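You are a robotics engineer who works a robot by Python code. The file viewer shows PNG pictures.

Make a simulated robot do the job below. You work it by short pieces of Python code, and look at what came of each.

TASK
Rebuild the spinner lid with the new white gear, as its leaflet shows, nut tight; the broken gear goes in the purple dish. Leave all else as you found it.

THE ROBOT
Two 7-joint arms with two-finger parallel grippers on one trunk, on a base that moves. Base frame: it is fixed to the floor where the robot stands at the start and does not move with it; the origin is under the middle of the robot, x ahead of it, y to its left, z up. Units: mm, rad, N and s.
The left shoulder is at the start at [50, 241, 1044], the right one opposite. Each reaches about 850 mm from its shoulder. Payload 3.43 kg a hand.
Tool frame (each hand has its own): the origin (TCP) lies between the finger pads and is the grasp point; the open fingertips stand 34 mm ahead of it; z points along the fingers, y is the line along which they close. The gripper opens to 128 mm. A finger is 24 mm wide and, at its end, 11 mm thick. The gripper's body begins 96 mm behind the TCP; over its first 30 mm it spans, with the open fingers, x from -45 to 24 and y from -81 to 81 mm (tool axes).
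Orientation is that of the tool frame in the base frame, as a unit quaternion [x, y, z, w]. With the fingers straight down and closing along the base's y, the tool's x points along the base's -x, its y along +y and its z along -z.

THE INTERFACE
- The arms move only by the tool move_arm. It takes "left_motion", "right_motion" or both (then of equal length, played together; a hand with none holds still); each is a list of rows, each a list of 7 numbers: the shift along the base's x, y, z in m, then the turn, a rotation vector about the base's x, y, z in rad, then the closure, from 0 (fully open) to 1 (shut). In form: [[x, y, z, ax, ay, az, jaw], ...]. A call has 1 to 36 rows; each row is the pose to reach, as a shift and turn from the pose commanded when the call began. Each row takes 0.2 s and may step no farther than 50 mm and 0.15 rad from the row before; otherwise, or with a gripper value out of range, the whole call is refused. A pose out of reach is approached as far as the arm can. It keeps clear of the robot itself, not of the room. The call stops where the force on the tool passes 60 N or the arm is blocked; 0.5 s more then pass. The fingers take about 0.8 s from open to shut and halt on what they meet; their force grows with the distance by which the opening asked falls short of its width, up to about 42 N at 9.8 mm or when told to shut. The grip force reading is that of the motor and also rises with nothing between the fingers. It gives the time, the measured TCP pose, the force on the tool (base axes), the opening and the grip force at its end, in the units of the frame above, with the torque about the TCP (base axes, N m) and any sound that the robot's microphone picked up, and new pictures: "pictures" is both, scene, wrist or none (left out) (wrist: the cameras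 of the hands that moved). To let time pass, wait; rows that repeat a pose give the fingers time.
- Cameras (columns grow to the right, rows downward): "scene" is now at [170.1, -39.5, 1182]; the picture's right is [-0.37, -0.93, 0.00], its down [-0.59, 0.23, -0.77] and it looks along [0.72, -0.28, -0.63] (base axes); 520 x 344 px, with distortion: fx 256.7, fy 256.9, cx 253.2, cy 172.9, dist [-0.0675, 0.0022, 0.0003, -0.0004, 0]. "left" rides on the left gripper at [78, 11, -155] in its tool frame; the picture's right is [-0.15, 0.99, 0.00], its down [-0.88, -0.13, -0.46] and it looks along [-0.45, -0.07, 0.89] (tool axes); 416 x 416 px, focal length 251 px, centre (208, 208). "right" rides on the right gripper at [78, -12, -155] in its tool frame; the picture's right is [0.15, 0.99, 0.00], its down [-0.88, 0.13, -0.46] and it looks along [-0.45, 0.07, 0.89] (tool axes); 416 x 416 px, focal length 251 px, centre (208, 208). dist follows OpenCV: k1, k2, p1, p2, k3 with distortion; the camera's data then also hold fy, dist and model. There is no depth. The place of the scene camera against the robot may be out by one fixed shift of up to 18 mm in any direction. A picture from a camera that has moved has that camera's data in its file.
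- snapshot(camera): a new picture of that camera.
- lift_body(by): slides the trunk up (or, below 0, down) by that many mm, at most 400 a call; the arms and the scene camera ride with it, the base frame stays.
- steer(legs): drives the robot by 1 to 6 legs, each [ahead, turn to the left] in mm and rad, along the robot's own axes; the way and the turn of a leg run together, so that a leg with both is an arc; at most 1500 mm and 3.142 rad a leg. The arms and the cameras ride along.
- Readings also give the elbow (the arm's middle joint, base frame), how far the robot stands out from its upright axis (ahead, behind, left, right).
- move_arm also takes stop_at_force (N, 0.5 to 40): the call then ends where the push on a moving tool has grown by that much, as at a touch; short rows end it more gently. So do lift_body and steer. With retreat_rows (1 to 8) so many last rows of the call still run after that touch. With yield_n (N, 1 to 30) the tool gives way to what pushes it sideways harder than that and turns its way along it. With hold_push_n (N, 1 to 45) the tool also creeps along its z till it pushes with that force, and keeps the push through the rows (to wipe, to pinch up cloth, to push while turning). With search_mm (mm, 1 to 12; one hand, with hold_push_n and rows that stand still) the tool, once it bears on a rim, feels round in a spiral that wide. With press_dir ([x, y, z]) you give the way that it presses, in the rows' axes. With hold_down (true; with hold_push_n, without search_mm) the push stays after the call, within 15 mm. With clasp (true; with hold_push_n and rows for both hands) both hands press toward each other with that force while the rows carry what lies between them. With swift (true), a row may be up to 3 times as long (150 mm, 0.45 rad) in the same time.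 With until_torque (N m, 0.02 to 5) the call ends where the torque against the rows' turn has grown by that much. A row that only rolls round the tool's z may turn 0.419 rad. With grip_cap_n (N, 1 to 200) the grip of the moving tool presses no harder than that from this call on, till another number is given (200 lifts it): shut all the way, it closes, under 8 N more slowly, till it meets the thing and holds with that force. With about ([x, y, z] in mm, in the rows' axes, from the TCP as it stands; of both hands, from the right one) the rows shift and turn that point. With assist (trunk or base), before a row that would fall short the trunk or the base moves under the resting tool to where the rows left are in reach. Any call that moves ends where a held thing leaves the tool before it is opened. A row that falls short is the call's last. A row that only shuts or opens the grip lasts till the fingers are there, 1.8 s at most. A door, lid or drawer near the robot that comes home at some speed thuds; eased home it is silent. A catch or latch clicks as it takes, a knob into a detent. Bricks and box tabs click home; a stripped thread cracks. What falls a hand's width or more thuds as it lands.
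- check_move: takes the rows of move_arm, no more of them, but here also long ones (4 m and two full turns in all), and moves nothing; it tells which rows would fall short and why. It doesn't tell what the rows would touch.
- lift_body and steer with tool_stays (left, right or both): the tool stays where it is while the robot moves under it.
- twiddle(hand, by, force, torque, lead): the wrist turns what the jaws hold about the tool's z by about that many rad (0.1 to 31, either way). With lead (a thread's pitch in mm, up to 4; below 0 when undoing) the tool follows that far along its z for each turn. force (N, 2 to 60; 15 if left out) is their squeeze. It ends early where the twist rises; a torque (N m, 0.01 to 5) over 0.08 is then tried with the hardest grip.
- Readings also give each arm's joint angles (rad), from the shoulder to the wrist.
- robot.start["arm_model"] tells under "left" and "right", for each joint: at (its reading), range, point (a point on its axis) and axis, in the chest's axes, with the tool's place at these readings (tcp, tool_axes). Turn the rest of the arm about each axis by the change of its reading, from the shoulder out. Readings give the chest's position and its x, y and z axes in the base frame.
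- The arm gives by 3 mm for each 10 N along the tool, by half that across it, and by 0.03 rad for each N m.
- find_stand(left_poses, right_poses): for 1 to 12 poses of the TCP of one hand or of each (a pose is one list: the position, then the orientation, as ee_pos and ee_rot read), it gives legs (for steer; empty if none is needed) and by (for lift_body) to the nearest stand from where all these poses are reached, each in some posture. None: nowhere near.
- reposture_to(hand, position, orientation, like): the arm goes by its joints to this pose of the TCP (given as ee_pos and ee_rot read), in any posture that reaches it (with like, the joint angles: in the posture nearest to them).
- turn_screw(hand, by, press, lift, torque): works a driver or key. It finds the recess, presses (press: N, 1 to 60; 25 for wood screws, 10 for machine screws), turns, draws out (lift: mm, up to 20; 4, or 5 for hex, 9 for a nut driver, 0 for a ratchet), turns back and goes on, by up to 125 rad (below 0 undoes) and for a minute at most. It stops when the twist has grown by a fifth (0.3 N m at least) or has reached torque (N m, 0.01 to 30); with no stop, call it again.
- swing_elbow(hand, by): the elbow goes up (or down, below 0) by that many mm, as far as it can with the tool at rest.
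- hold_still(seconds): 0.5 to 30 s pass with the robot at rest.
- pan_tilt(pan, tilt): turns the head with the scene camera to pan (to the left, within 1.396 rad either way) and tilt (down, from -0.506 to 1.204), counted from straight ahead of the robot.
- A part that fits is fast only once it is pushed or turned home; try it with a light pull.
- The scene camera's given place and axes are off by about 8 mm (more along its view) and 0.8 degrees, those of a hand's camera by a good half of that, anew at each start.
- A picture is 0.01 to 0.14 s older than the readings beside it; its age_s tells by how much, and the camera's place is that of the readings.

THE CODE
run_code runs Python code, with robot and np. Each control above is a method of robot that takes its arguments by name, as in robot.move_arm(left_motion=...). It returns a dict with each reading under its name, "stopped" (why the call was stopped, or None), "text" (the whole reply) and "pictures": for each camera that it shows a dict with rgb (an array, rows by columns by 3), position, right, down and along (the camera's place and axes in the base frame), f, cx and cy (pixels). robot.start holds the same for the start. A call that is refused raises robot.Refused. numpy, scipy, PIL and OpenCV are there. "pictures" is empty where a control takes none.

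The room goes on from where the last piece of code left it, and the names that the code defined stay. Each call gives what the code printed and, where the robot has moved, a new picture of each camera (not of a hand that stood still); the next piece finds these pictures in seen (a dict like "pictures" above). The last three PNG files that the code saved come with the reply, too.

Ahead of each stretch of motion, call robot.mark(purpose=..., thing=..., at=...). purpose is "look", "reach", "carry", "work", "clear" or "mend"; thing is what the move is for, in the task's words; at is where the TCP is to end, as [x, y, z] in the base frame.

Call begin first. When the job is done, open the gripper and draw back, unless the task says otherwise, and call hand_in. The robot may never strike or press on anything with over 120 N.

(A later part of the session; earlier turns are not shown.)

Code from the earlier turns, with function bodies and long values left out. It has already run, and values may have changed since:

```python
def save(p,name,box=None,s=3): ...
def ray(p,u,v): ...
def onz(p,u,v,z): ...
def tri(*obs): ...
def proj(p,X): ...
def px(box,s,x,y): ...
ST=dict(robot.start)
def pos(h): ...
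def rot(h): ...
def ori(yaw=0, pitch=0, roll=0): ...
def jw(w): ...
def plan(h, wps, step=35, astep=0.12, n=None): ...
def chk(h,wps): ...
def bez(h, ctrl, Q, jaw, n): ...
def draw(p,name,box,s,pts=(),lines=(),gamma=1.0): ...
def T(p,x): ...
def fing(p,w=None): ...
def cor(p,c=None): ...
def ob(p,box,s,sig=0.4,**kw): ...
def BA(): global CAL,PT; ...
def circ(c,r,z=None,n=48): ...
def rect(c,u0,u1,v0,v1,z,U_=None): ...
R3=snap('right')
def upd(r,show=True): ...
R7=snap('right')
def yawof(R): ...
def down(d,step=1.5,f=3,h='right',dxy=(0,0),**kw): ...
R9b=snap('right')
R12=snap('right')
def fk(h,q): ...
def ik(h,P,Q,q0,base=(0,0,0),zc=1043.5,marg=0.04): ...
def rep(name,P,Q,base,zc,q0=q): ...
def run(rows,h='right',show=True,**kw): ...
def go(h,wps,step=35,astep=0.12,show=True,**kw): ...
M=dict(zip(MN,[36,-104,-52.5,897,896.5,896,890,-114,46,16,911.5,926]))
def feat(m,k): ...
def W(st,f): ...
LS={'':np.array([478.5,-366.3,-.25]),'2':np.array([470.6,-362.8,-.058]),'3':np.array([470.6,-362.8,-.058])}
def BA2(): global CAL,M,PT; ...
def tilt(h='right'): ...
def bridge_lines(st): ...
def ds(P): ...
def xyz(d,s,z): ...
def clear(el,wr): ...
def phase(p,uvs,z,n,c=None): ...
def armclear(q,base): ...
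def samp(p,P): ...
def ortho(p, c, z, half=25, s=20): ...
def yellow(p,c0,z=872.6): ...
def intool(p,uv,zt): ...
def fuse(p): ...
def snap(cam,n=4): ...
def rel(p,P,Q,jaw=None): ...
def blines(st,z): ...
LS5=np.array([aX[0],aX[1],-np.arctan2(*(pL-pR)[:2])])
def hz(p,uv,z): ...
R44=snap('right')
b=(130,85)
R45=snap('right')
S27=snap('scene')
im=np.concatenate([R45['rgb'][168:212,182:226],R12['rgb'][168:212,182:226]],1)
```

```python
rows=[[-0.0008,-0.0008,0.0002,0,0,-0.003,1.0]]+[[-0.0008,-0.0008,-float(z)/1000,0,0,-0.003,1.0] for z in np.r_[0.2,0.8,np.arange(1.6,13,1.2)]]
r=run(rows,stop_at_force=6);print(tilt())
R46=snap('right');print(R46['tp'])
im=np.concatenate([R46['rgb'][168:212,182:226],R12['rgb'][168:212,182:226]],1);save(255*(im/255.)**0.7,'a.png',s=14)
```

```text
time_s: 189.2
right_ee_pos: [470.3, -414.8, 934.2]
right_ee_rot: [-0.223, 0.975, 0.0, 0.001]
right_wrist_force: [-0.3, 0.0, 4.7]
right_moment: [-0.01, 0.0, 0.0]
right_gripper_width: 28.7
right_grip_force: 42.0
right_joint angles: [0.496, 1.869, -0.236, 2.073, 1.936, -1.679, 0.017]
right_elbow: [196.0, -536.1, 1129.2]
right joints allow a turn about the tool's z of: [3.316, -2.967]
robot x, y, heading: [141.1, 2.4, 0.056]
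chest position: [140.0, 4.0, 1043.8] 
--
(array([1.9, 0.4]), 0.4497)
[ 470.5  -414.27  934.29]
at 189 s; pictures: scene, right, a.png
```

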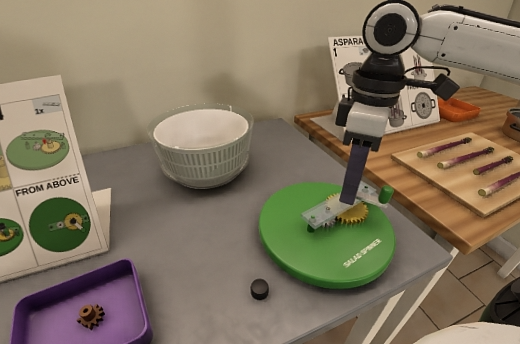

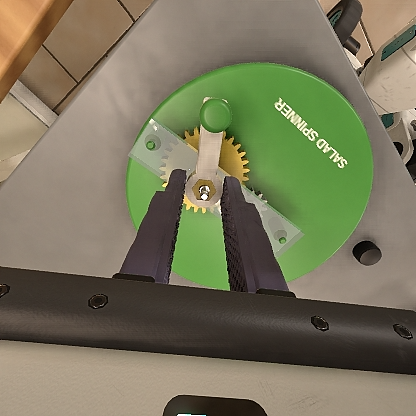

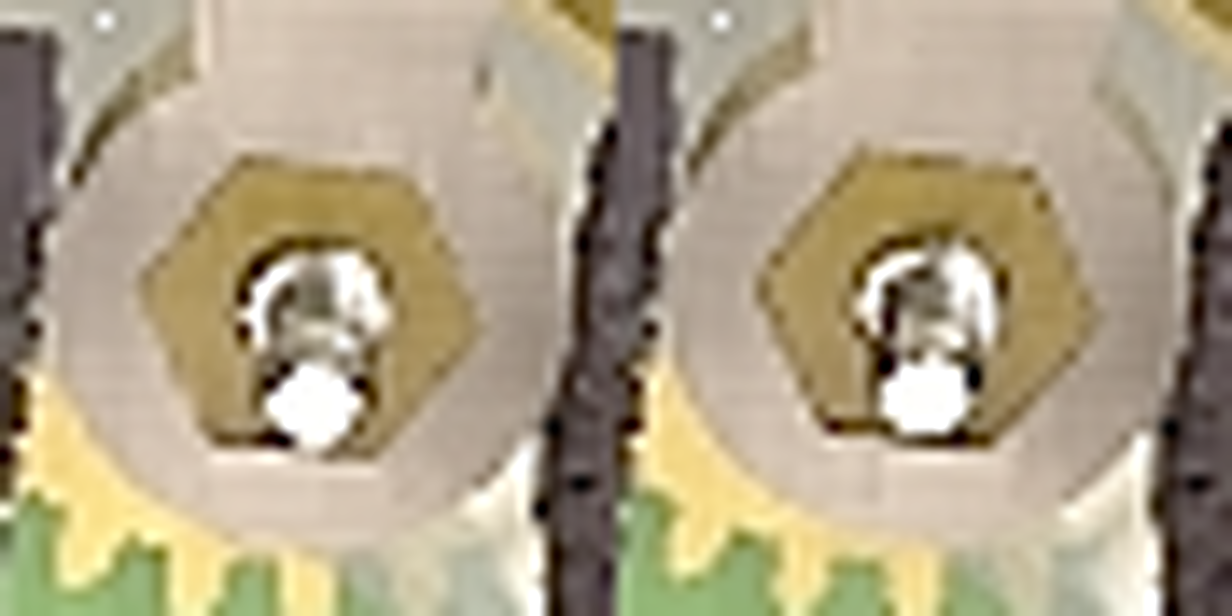

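```python
robot.mark(purpose='clear',thing='crank',at=[470,-414,972])
r=run([[0,0,0.001,0,0,0,jw(44)]]*2,show=False)
R47=snap('right')
NP=onz(cor(R9b),*px((130,120),5,371,350),855.3);print(NP,R9b['tp'],onz(cor(R47),370,256,855.3),ST['right_gripper_width'])
robot.mark(purpose='reach',thing='nut',at=[NP[0],NP[1],877.5])
ST['right_ee_pos']=R47['tp'].tolist();p=pos('right')
r=go('right',[(p+[0,0,18],None,None),(p+[0,6,42],None,None),([462,-310,972],ori(1.0),None),([453,-215,945],ori(1.5),None),([NP[0],NP[1],915],ori(1.7),None),([NP[0],NP[1],897],None,None)],astep=0.14);print(tilt())
R48=snap('right');print(R48['tp']);S28=snap('scene')
draw(cor(R48),'a.png',(160,140,250,220),10,pts=[NP],lines=[circ(NP,13),circ(NP,13,839.3)]);save(S28,'b.png',(290,160,410,250),8)
```

```text
[ 449.33 -196.04  855.3 ] [ 450.  -195.   881.5] [ 449.03 -198.55  855.3 ] 43.6
time_s: 193.2
right_ee_pos: [449.2, -196.7, 895.6]
right_ee_rot: [0.752, -0.659, 0.001, 0.001]
right_wrist_force: [-0.2, 0.0, 0.0]
right_moment: [0.01, 0.0, 0.01]
right_gripper_width: 43.6
right_grip_force: 0.1
right_joint angles: [-0.417, 2.328, 0.66, 2.386, 2.138, -1.162, -0.548]
right_elbow: [322.5, -447.4, 1242.7]
right joints allow a turn about the tool's z of: [3.665, -2.618]
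robot x, y, heading: [141.1, 2.4, 0.056]
chest position: [141.7, 3.1, 1045.5] 
--
(array([ 0.2, -2.8]), 1.7024)
[ 448.9  -196.34  896.18]
at 193 s; pictures: scene, right, a.png, b.png
```

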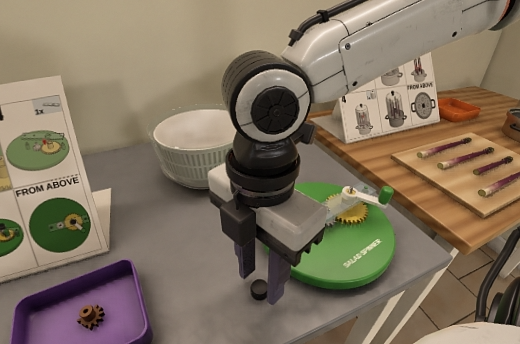

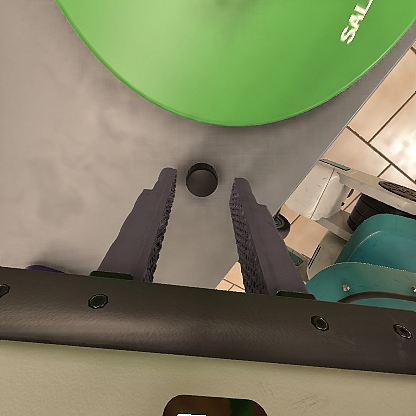

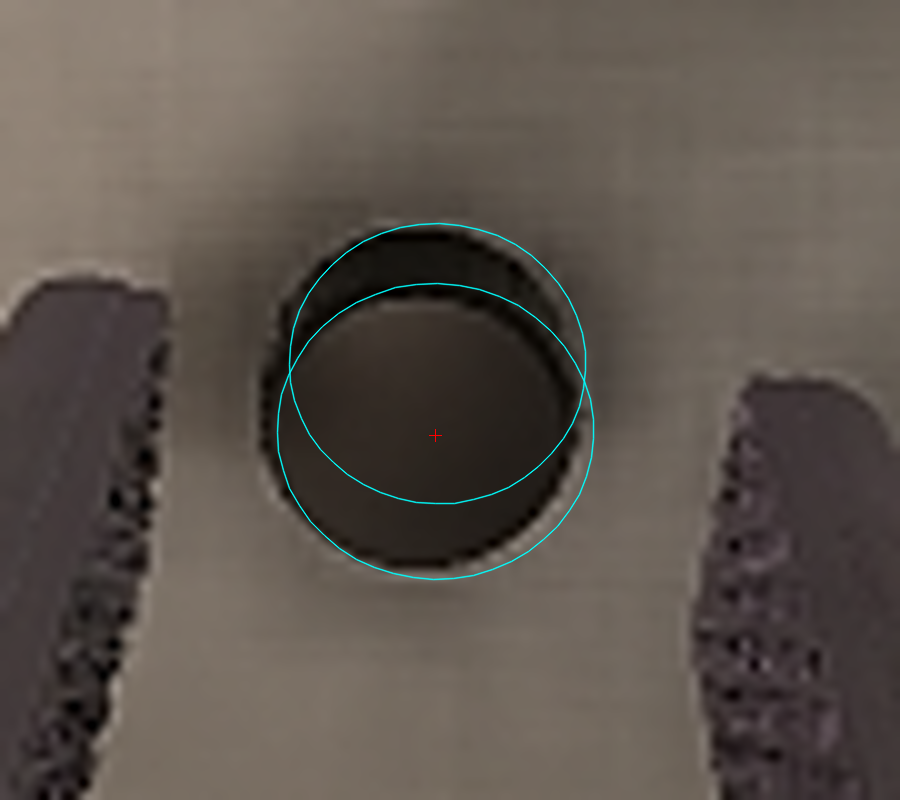

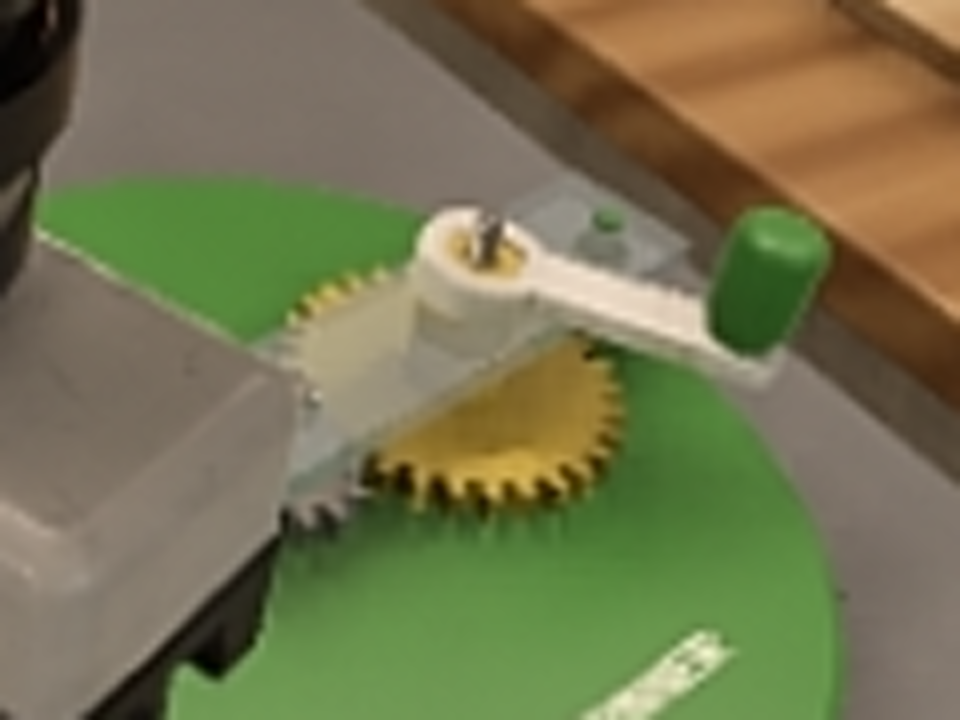

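```python
NP=onz(cor(R48),*px((160,140),10,421,431),855.3);print(NP)
d=(NP-R48['tp'])/1000;dz=(877.8-R48['tp'][2])/1000
r=run([[float(d[0]),float(d[1]),float(dz*k),0.001,0,0,jw(w)] for k,w in((.5,42),(.85,40),(1,38))],show=False)
R49=snap('right')
H=onz(cor(R47),*px((182,168),14,314,404),921.3);print(H)
robot.mark(purpose='carry',thing='nut',at=[H[0],H[1],955])
r=run([[0,0,0,0,0,0,1.0]]);print(tilt())
R50=snap('right');ST['right_ee_pos']=R50['tp'].tolist();p=pos('right')
r=go('right',[(p+[0,0,22],None,None),(p+[3,-12,65],ori(1.95),None),([460,-290,974],ori(2.45),None),([H[0],H[1]+12,974],ori(2.98),None),([H[0],H[1],964],ori(3.08),None)],step=40,astep=0.145);print(tilt())
R51=snap('right');print(R51['tp']);S29=snap('scene')
zb=R50['tp'][2]-839.3
draw(cor(R51),'a.png',(80,110,290,220),7,lines=[T(R51,circ([0,0],13,zb)),T(R51,circ([0,0],13,zb-16))]);save(S29,'b.png',(290,160,410,250),8)
```

```text
[ 450.54 -196.06  855.3 ]
[ 468.32 -414.77  921.3 ]
time_s: 194.9
right_ee_pos: [450.4, -196.9, 877.8]
right_ee_rot: [0.751, -0.66, 0.0, 0.0]
right_wrist_force: [0.1, 0.8, -0.8]
right_mean force: [-0.11, -0.17, -0.65]
right_moment: [0.01, -0.02, -0.02]
right_gripper_width: 24.7
right_grip_force: 42.6
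right_joint angles: [-0.463, 2.344, 0.632, 2.398, 2.082, -1.108, -0.524]
right_elbow: [329.5, -443.4, 1237.7]
right joints allow a turn about the tool's z of: [3.665, -2.618]
robot x, y, heading: [141.1, 2.4, 0.056]
chest position: [141.7, 3.1, 1045.5] 
--
(array([0., 0.]), 1.6996)
time_s: 198.3
right_ee_pos: [469.9, -414.7, 964.4]
right_ee_rot: [1.0, -0.029, 0.0, 0.003]
right_wrist_force: [0.4, -0.6, 0.2]
right_moment: [0.0, -0.03, 0.03]
right_gripper_width: 24.7
right_grip_force: 41.8
right_joint angles: [0.489, 1.627, 0.024, 2.033, 1.859, -2.004, -2.517]
right_elbow: [231.5, -541.6, 1071.8]
right joints allow a turn about the tool's z of: [5.934, -0.349]
robot x, y, heading: [141.1, 2.4, 0.056]
chest position: [140.7, 3.9, 1044.2] 
--
(array([-0.2, -6. ]), 3.0836)
[ 469.06 -414.66  964.65]
at 198 s; pictures: scene, right, a.png, b.png
```

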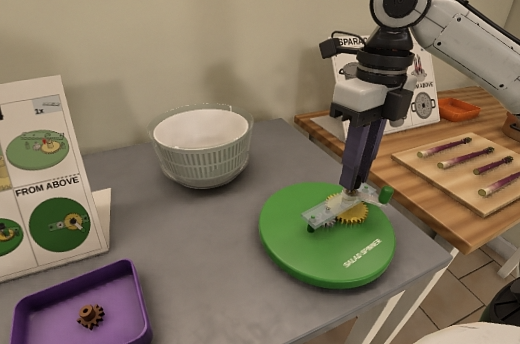

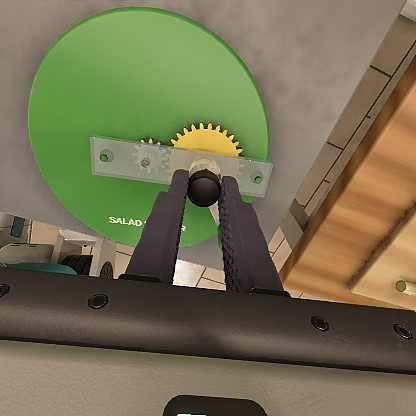

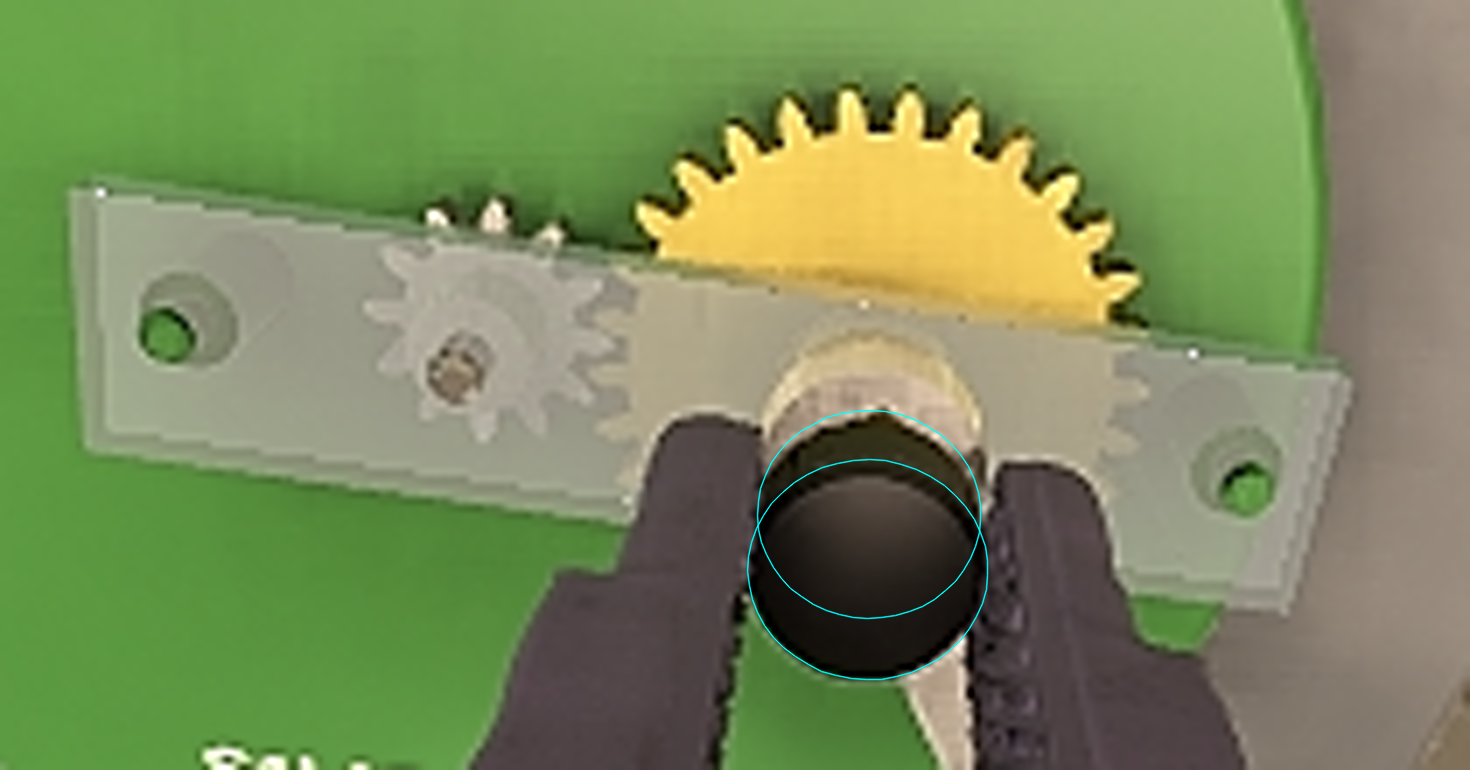

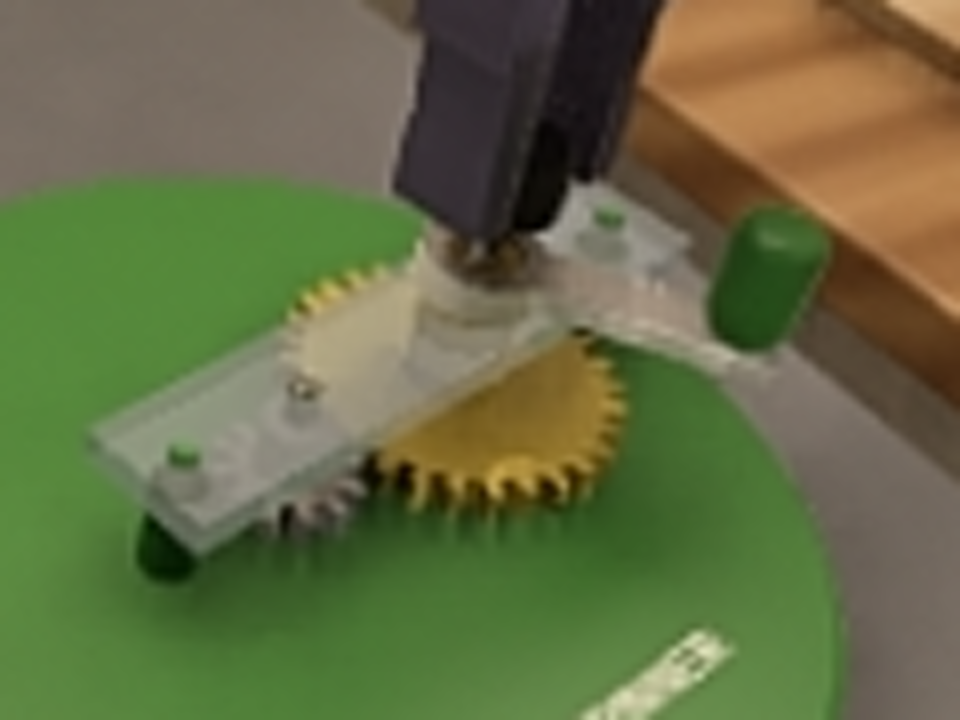

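```python
r=upd(robot.swing_elbow(hand='right',by=130));print(tilt())
R52=snap('right');print(R52['tp'])
draw(cor(R52),'a.png',(80,110,290,220),7)
for p,bb,ps in ((R51,(80,110),((166,337),(453,373),(1246,492))),(R7,(80,130),((166,278),(454,290),(1269,323)))):
    a,c,e=[hz(p,px(bb,7,*v),897) for v in ps];print(a,c,e,e+(c-e)*51.2/104.5,e+(a-e)*51.2/140.7)
```

```text
time_s: 199.7
right_ee_pos: [469.6, -414.8, 964.1]
right_ee_rot: [1.0, -0.03, 0.0, 0.002]
right_wrist_force: [-1.0, -1.7, 0.4]
right_moment: [0.02, -0.02, -0.03]
right_gripper_width: 24.7
right_grip_force: 42.0
right_joint angles: [0.365, 2.112, -0.18, 2.033, 2.119, -1.543, -2.721]
right_elbow: [181.9, -501.8, 1198.7]
robot x, y, heading: [141.1, 2.4, 0.056]
chest position: [140.7, 3.7, 1044.5] 
--
(array([-0.1, -4. ]), 3.0816)
[ 469.3  -414.91  963.84]
[  0.19 -89.87] [ -0.44 -53.89] [ 0.43 50.78] [ 0.  -0.5] [ 0.34 -0.4 ]
[  9.35 -89.22] [  5.47 -52.99] [-5.82 51.2 ] [-0.29  0.15] [-0.3  0.1]
at 200 s; pictures: scene, a.png
```

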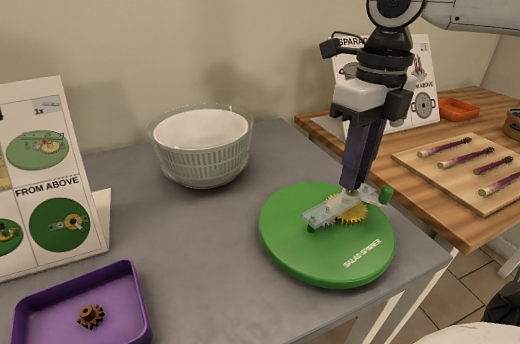

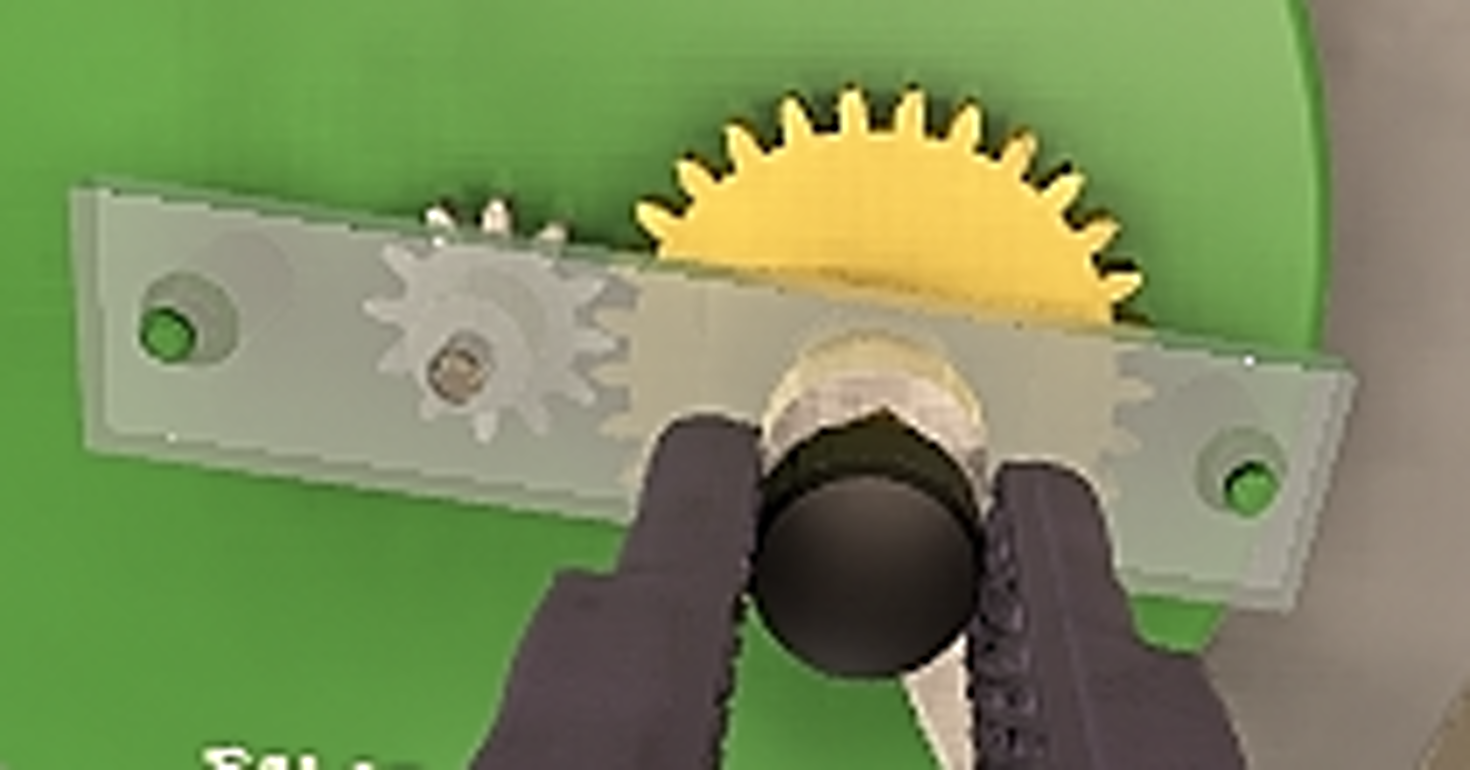

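```python
r=run([[0.0002,0,-float(z)/1000,0.002,0,0,1.0] for z in np.arange(1.2,17,1.2)],stop_at_force=4);print(tilt())
R53=snap('right');print(R53['tp']);S30=snap('scene')
draw(cor(R53),'a.png',(80,110,290,220),6);save(S30,'b.png',(290,160,410,250),8)
```

```text
time_s: 202.8
right_ee_pos: [470.2, -416.3, 952.9]
right_ee_rot: [1.0, -0.03, 0.0, 0.001]
right_wrist_force: [0.7, -1.2, -0.2]
right_moment: [0.04, 0.0, 0.02]
right_gripper_width: 24.7
right_grip_force: 42.2
right_joint angles: [0.37, 2.093, -0.206, 2.049, 2.093, -1.525, -2.712]
right_elbow: [183.6, -507.5, 1193.4]
right joints allow a turn about the tool's z of: [5.934, -0.349]
robot x, y, heading: [141.1, 2.4, 0.056]
chest position: [140.7, 3.8, 1044.5]
stopped in row 13 (right hand): the force on the tool changed by as much as was asked; the commanded pose now lies on the row's line, as far along as the tool got 
--
(array([-0.1, -2. ]), 3.0816)
[ 469.51 -415.5   952.6 ]
at 203 s; pictures: scene, right, a.png, b.png
```

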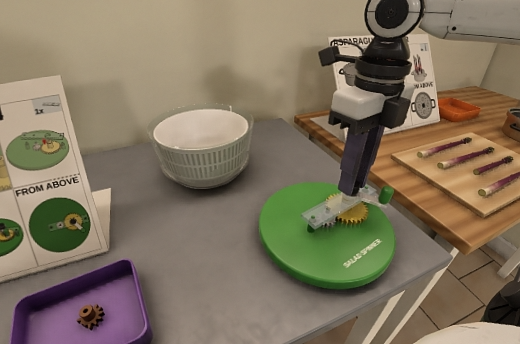

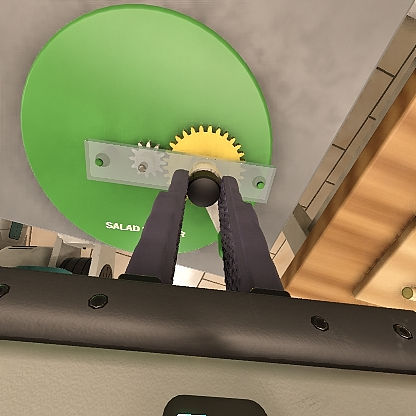

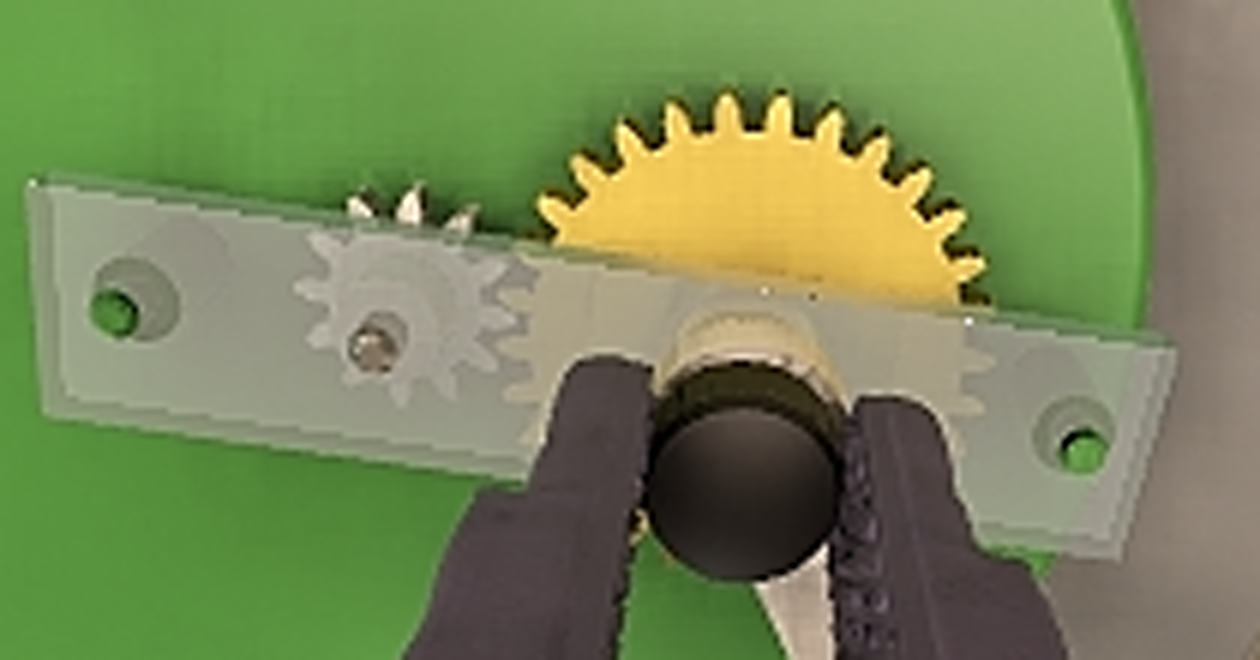

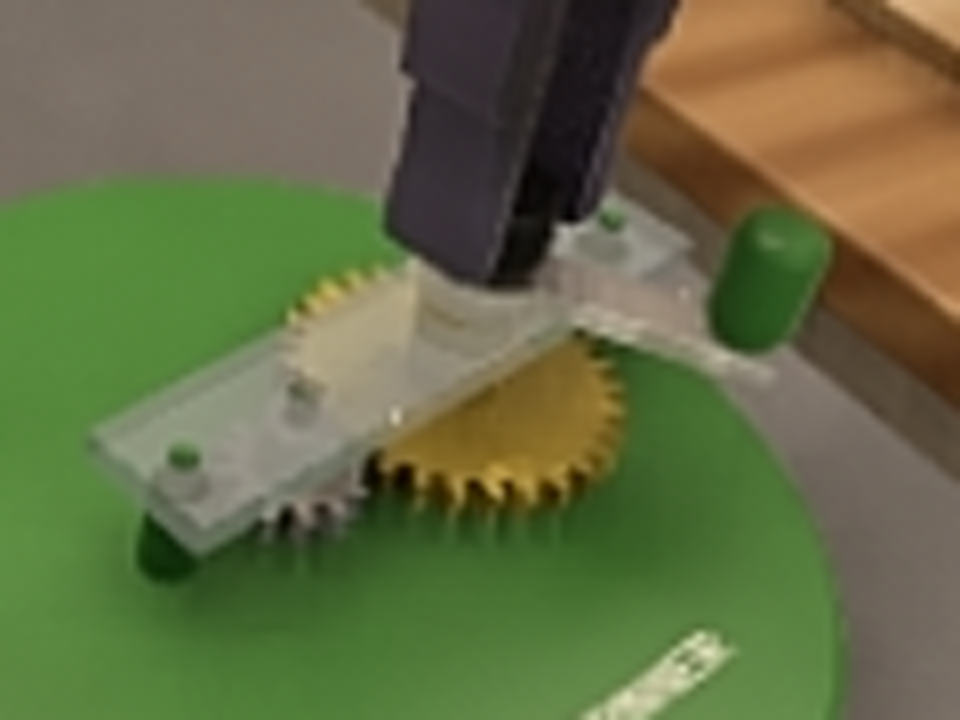

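```python
robot.mark(purpose='work',thing='nut',at=[469.3,-415,948])
def roll(a,step=0.38,jaw=1.0,dz=0):
    n=int(np.ceil(abs(a)/step));return [[0,0,dz*i/n/1000,0,0,a*i/n,jaw] for i in range(1,n+1)]
r=run([[0,0,-0.001,0,0,0,1.0]]+[[0,0,-0.001,*w[3:]] for w in roll(-5.5,0.3)],hold_push_n=4,until_torque=0.2);print(tilt())
R54=snap('right');print(R54['tp'])
```

```text
time_s: 207.2
right_ee_pos: [469.1, -414.8, 952.5]
right_ee_rot: [0.935, 0.354, 0.0, 0.002]
right_wrist_force: [-1.0, -0.8, 4.0]
right_moment: [0.05, 0.04, 0.04]
right_gripper_width: 24.7
right_grip_force: 41.9
right_joint angles: [0.159, 2.581, -0.386, 2.053, 2.489, -1.122, 2.433]
right_elbow: [192.2, -408.5, 1301.4]
right joints allow a turn about the tool's z of: [0.524, -5.934]
robot x, y, heading: [141.1, 2.4, 0.056]
chest position: [140.5, 4.1, 1044.5] 
--
(array([ 1.4, -3.7]), -2.4177)
[ 469.02 -414.96  952.32]
at 207 s; pictures: scene, right
```

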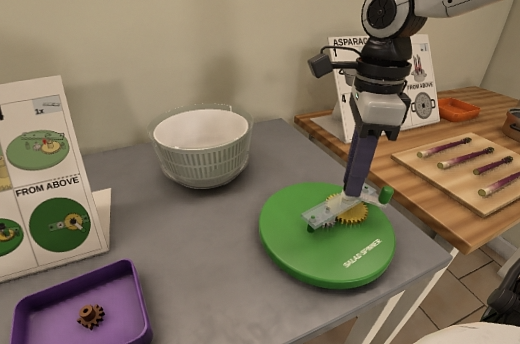

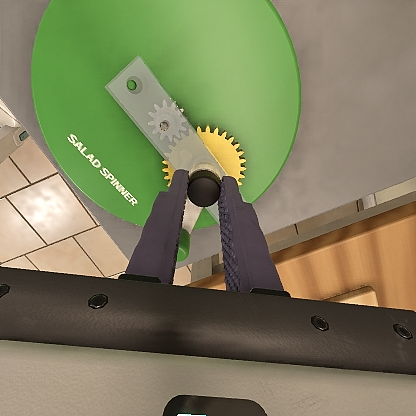

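```python
def brief(r): print(r['time_s'],r['right_ee_pos'],tilt(),r['right_wrist_force'],r['right_moment'],r['right_gripper_width'],r['right_joint angles'][6],r['stopped'],[l for l in r['text'].split('\n') if 'sound' in l or 'heard' in l])
def regrip(back,up=1.2):
    o=jw(34)
    r=run([[0,0,up/1000,0,0,0,1.0],[0,0,up/1000,0,0,0,o]]+[[0,0,up/1000,*w[3:]] for w in roll(back,0.4,o)]+[[0,0,up/1000,0,0,back,o],[0,0,up/1000,0,0,back,1.0]],show=False);brief(r);return r
TOT=5.5
for i in range(2):
    r=regrip(5.3)
    if r['stopped'] or not 23.5<r['right_gripper_width']<26.5: break
    r=run(roll(-5.3,0.34),hold_push_n=4,until_torque=0.15,show=False);brief(r)
    if r['stopped']: break
    TOT+=5.3
R55=snap('right');print(R55['tp'],TOT);S31=snap('scene');save(S31,'b.png',(290,160,410,250),8)
im=np.concatenate([R55['rgb'][150:220,170:240],R54['rgb'][150:220,170:240]],1);save(im,'a.png',s=10)
```

```text
211.9 [468.6, -414.9, 952.0] (array([-4.2, -1.5]), 2.8869) [-0.5, 0.4, -0.1] [-0.02, -0.01, 0.01] 24.1 -2.414 None []
215.6 [469.3, -416.0, 951.2] (array([0., 0.]), -2.4196) [-0.8, -0.3, 3.6] [0.03, 0.04, 0.04] 23.7 2.431 None []
220.3 [468.1, -414.4, 949.8] (array([-2.5, -3.7]), 2.8849) [-0.5, 0.8, 0.4] [0.01, -0.01, -0.02] 24.8 -2.393 None []
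224.0 [469.1, -415.1, 950.1] (array([ 0.7, -1.9]), -2.4222) [-1.5, -0.6, 2.6] [-0.12, -0.15, 0.02] 24.8 2.436 None []
[ 468.14 -414.73  949.94] 16.1
at 224 s; pictures: scene, b.png, a.png
```

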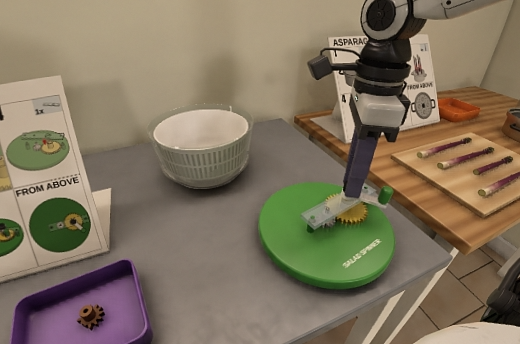

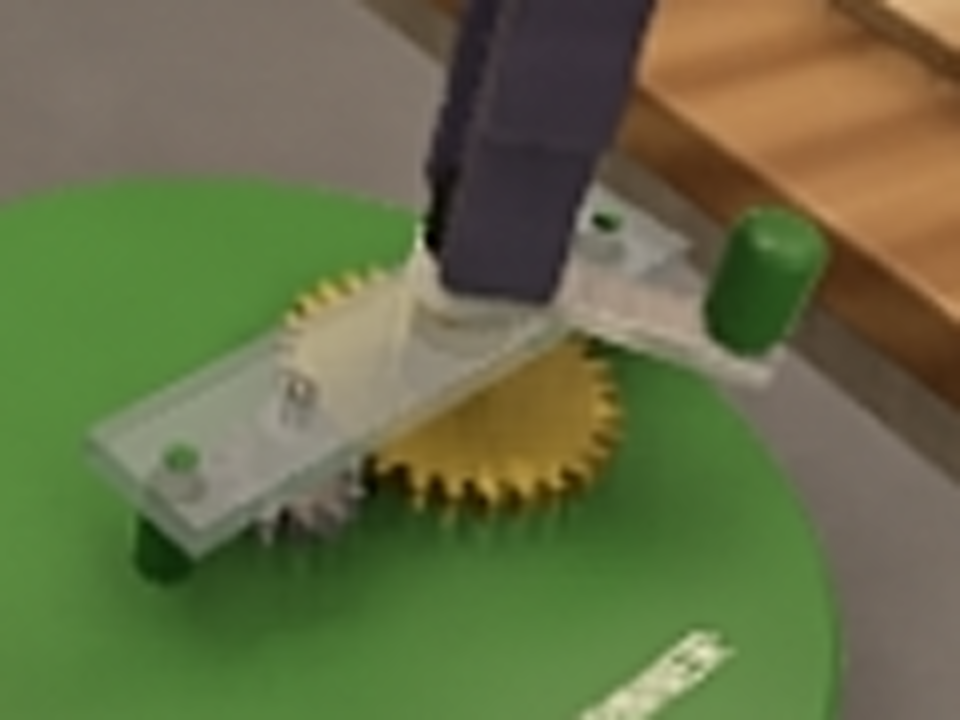

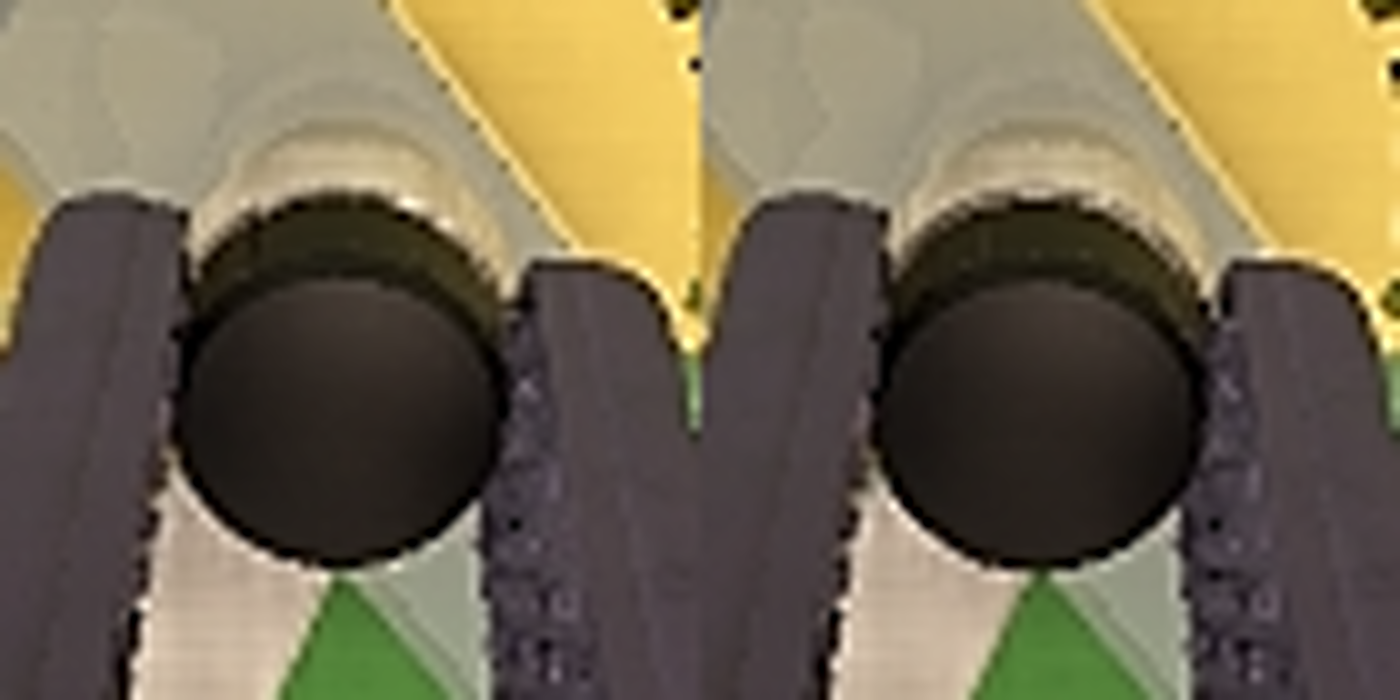

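```python
for i,(st,pn) in enumerate(((0.34,4),(0.2,6))):
    r=regrip(5.3)
    if r['stopped'] or not 23<r['right_gripper_width']<26.5: break
    y0=yawof(rot('right'))
    r=run(roll(-5.3,st),hold_push_n=pn,until_torque=0.15,show=False);brief(r)
    TOT+=(y0-yawof(rot('right')))%(2*np.pi)
    if r['stopped']: break
R56=snap('right');print(R56['tp'],TOT);S32=snap('scene');save(S32,'b.png',(290,160,410,250),8)
Pp=[W(LS5,feat(M,k)) for k in('pinL','pinR','axle')]
draw(cor(R56),'a.png',(90,50,320,290),5,pts=Pp)
```

```text
228.6 [469.6, -414.0, 949.4] (array([-2.2, -1.7]), 2.8869) [-0.1, 0.4, -0.1] [-0.01, 0.02, 0.01] 24.3 -2.396 None []
232.3 [469.3, -413.6, 948.0] (array([-0.5, -4.4]), -2.4203) [-0.1, -0.5, 4.5] [0.05, -0.01, 0.01] 24.5 2.438 None []
236.9 [469.7, -415.4, 947.9] (array([-3.7,  2.5]), 2.883) [0.0, -1.5, -0.7] [-0.02, -0.01, -0.03] 24.9 -2.398 None []
time_s: 241.3
right_ee_pos: [469.3, -414.9, 945.8]
right_ee_rot: [0.315, 0.949, -0.001, 0.002]
right_wrist_force: [0.2, 0.4, 0.3]
right_moment: [0.03, 0.0, -0.03]
right_gripper_width: 24.9
right_grip_force: 42.1
right_joint angles: [0.243, 2.375, -0.309, 2.058, 2.29, -1.258, 0.834]
right_elbow: [181.2, -455.1, 1263.1]
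right joints allow a turn about the tool's z of: [2.269, -4.189]
robot x, y, heading: [141.1, 2.4, 0.056]
chest position: [140.1, 4.6, 1045.2]
stopped in row 20 (right hand): the torque grew by the amount asked; the commanded pose is now the measured one 
--
241.3 [469.3, -414.9, 945.8] (array([ 3.2, -3.2]), -0.641) [0.2, 0.4, 0.3] [0.03, 0.0, -0.03] 24.9 0.834 stopped in row 20 (right hand): the torque grew by the amount asked; the commanded pose is now the measured one []
[ 469.23 -415.22  946.59] 24.93117601481496
at 241 s; pictures: scene, right, b.png, a.png
```

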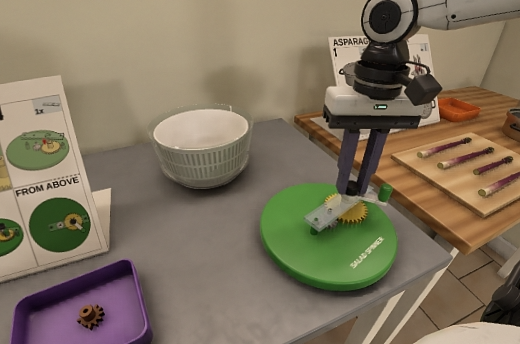

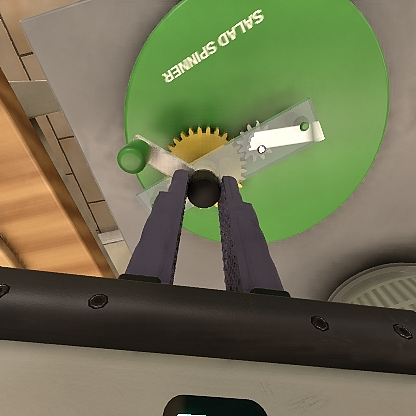

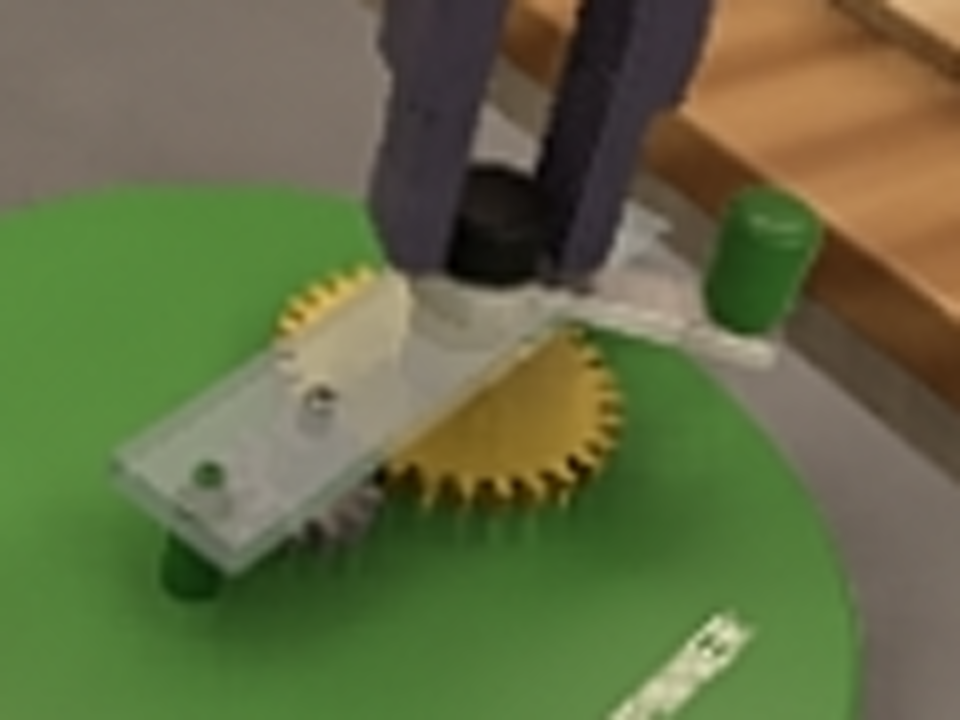

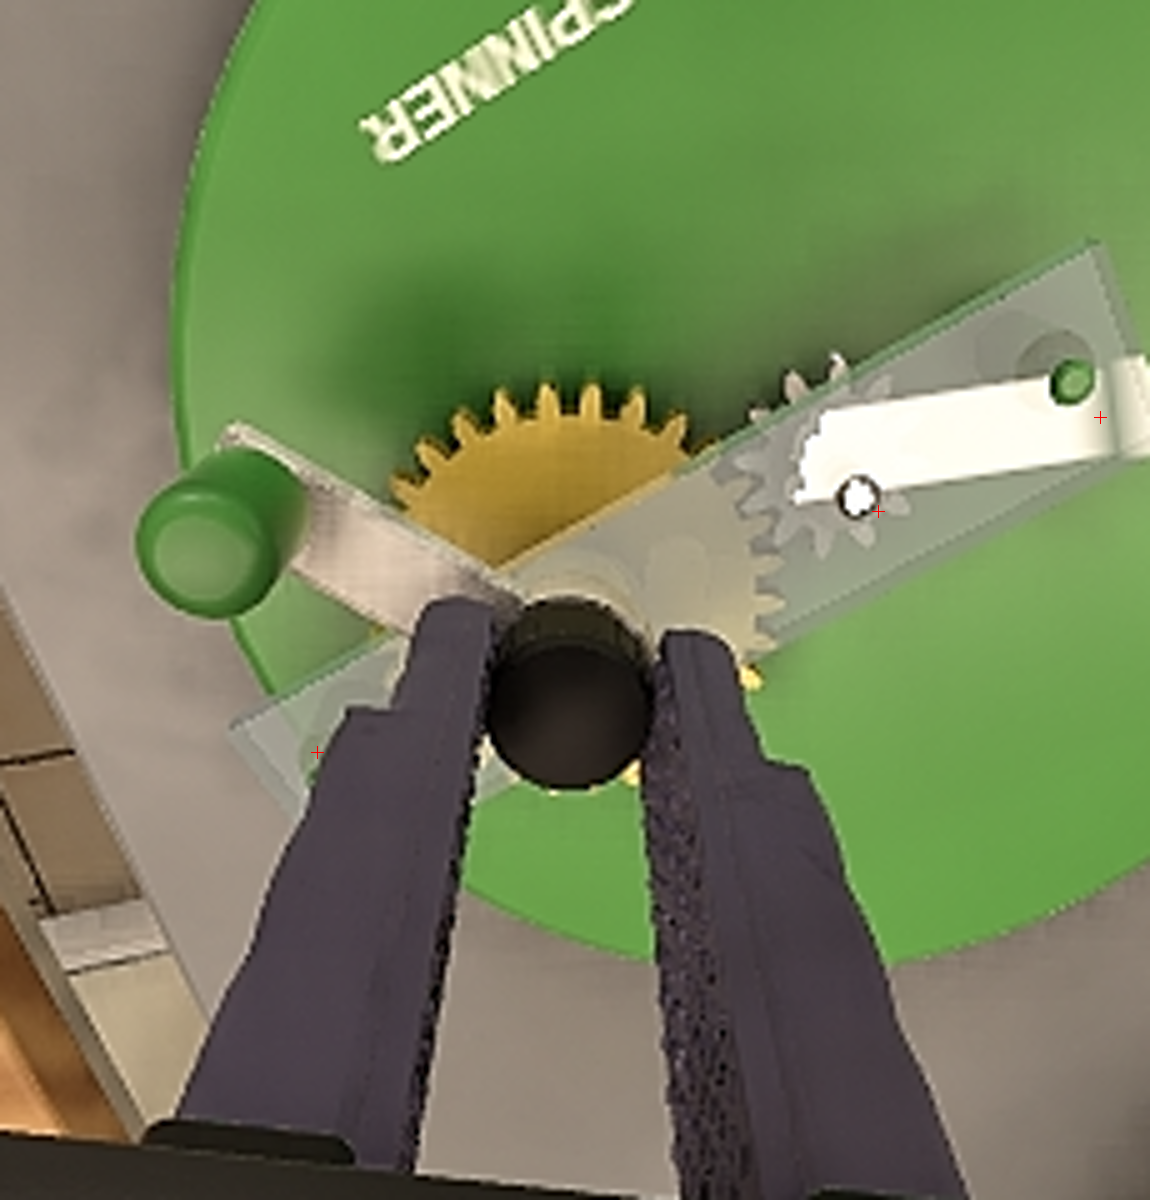

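```python
def lidyaw(p,guess):
    # match the label and lid features against the first close picture
    t=np.arange(-45,45,.5);s=np.arange(-90,-62,.5);Ug,Vg=np.meshgrid(t,s)
    f=np.stack([Ug,Vg,np.full_like(Ug,865)],-1).reshape(-1,3)
    ref=samp(cor(R3),W(LS[''],f))[:,2];ref=ref-ref.mean();best=(-1,)
    for dx in np.arange(-2,2.1,1):
      for dy in np.arange(-2,2.1,1):
        for a in guess+np.arange(-.2,.2,.008):
            c=p['tp'][:2]+[dx,dy]+53.3*np.array([-np.sin(a),np.cos(a)]);v=samp(cor(p),W([*c,a],f[::3]))[:,2];v=v-v.mean()
            sc=v@ref[::3]/np.linalg.norm(v)/np.linalg.norm(ref[::3])
            if sc>best[0]: best=(round(float(sc),2),round(float(a),3),dx,dy)
    return best
ly=lidyaw(R56,0.03);print('lid',ly,'nut rel',yawof(R56['tR'])-ly[1])
r=run(roll(-0.24,0.06),show=False);brief(r)
R57=snap('right');ly=lidyaw(R57,-0.15);print('lid',ly,'nut rel',yawof(R57['tR'])-ly[1])
r=run([[0,0,-0.002,0,0,0,1.0],[0,0,-0.004,0,0,0,1.0]]+[[0,0,-0.004,0,0,-a,1.0] for a in (.02,.04,.06,.08)],hold_push_n=15,show=False);brief(r)
R58=snap('right');ly=lidyaw(R58,-0.2);print('lid',ly,'nut rel',yawof(R58['tR'])-ly[1])
```

```text
lid (0.96, 0.03, np.float64(1.0), np.float64(-1.0)) nut rel -0.671468183211346
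242.5 [469.1, -414.7, 945.8] (array([ 2.8, -3.5]), -0.8754) [-0.5, 0.7, -0.4] [-0.01, 0.0, 0.13] 24.9 1.105 None []
lid (0.96, -0.214, np.float64(0.0), np.float64(-2.0)) nut rel -0.661833198782275
244.0 [469.1, -414.6, 945.7] (array([ 5.3, -7.2]), -0.9488) [-2.5, -0.9, 15.0] [-0.03, 0.03, 0.27] 24.9 1.169 None []
lid (0.95, -0.216, np.float64(0.0), np.float64(-2.0)) nut rel -0.7320754477508468
at 244 s; pictures: scene, right
```

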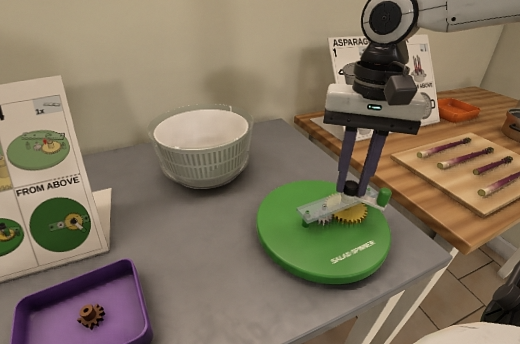

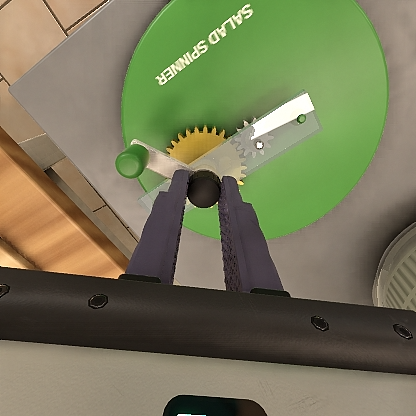

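```python
r=run([[0,0,0,0,0,-a,1.0] for a in (.025,.05,.075,.1,.125)],hold_push_n=16,show=False);brief(r);print(r['text'].split('\n')[-2:])
R59=snap('right');ly=lidyaw(R59,-0.2);print('lid',ly,'nut rel',yawof(R59['tR'])-ly[1])
im=np.concatenate([p['f32'][165:212,181:227] for p in (R57,R58,R59)],1);save(np.clip(im*4,0,255),'a.png',s=11)
```

```text
245.3 [469.4, -414.8, 946.2] (array([ 8.3, -9.6]), -1.0733) [-1.6, -1.1, 16.7] [-0.07, 0.08, 0.27] 24.5 1.279 None []
['chest axes: [[0.9985, 0.0547, 0.0011], [-0.0547, 0.9985, -0.0014], [-0.0012, 0.0013, 1.0]]', 'head pan, tilt: [-0.7, 0.6]']
lid (0.95, -0.216, np.float64(0.0), np.float64(-2.0)) nut rel -0.857631136975378
at 245 s; pictures: scene, right, a.png
```

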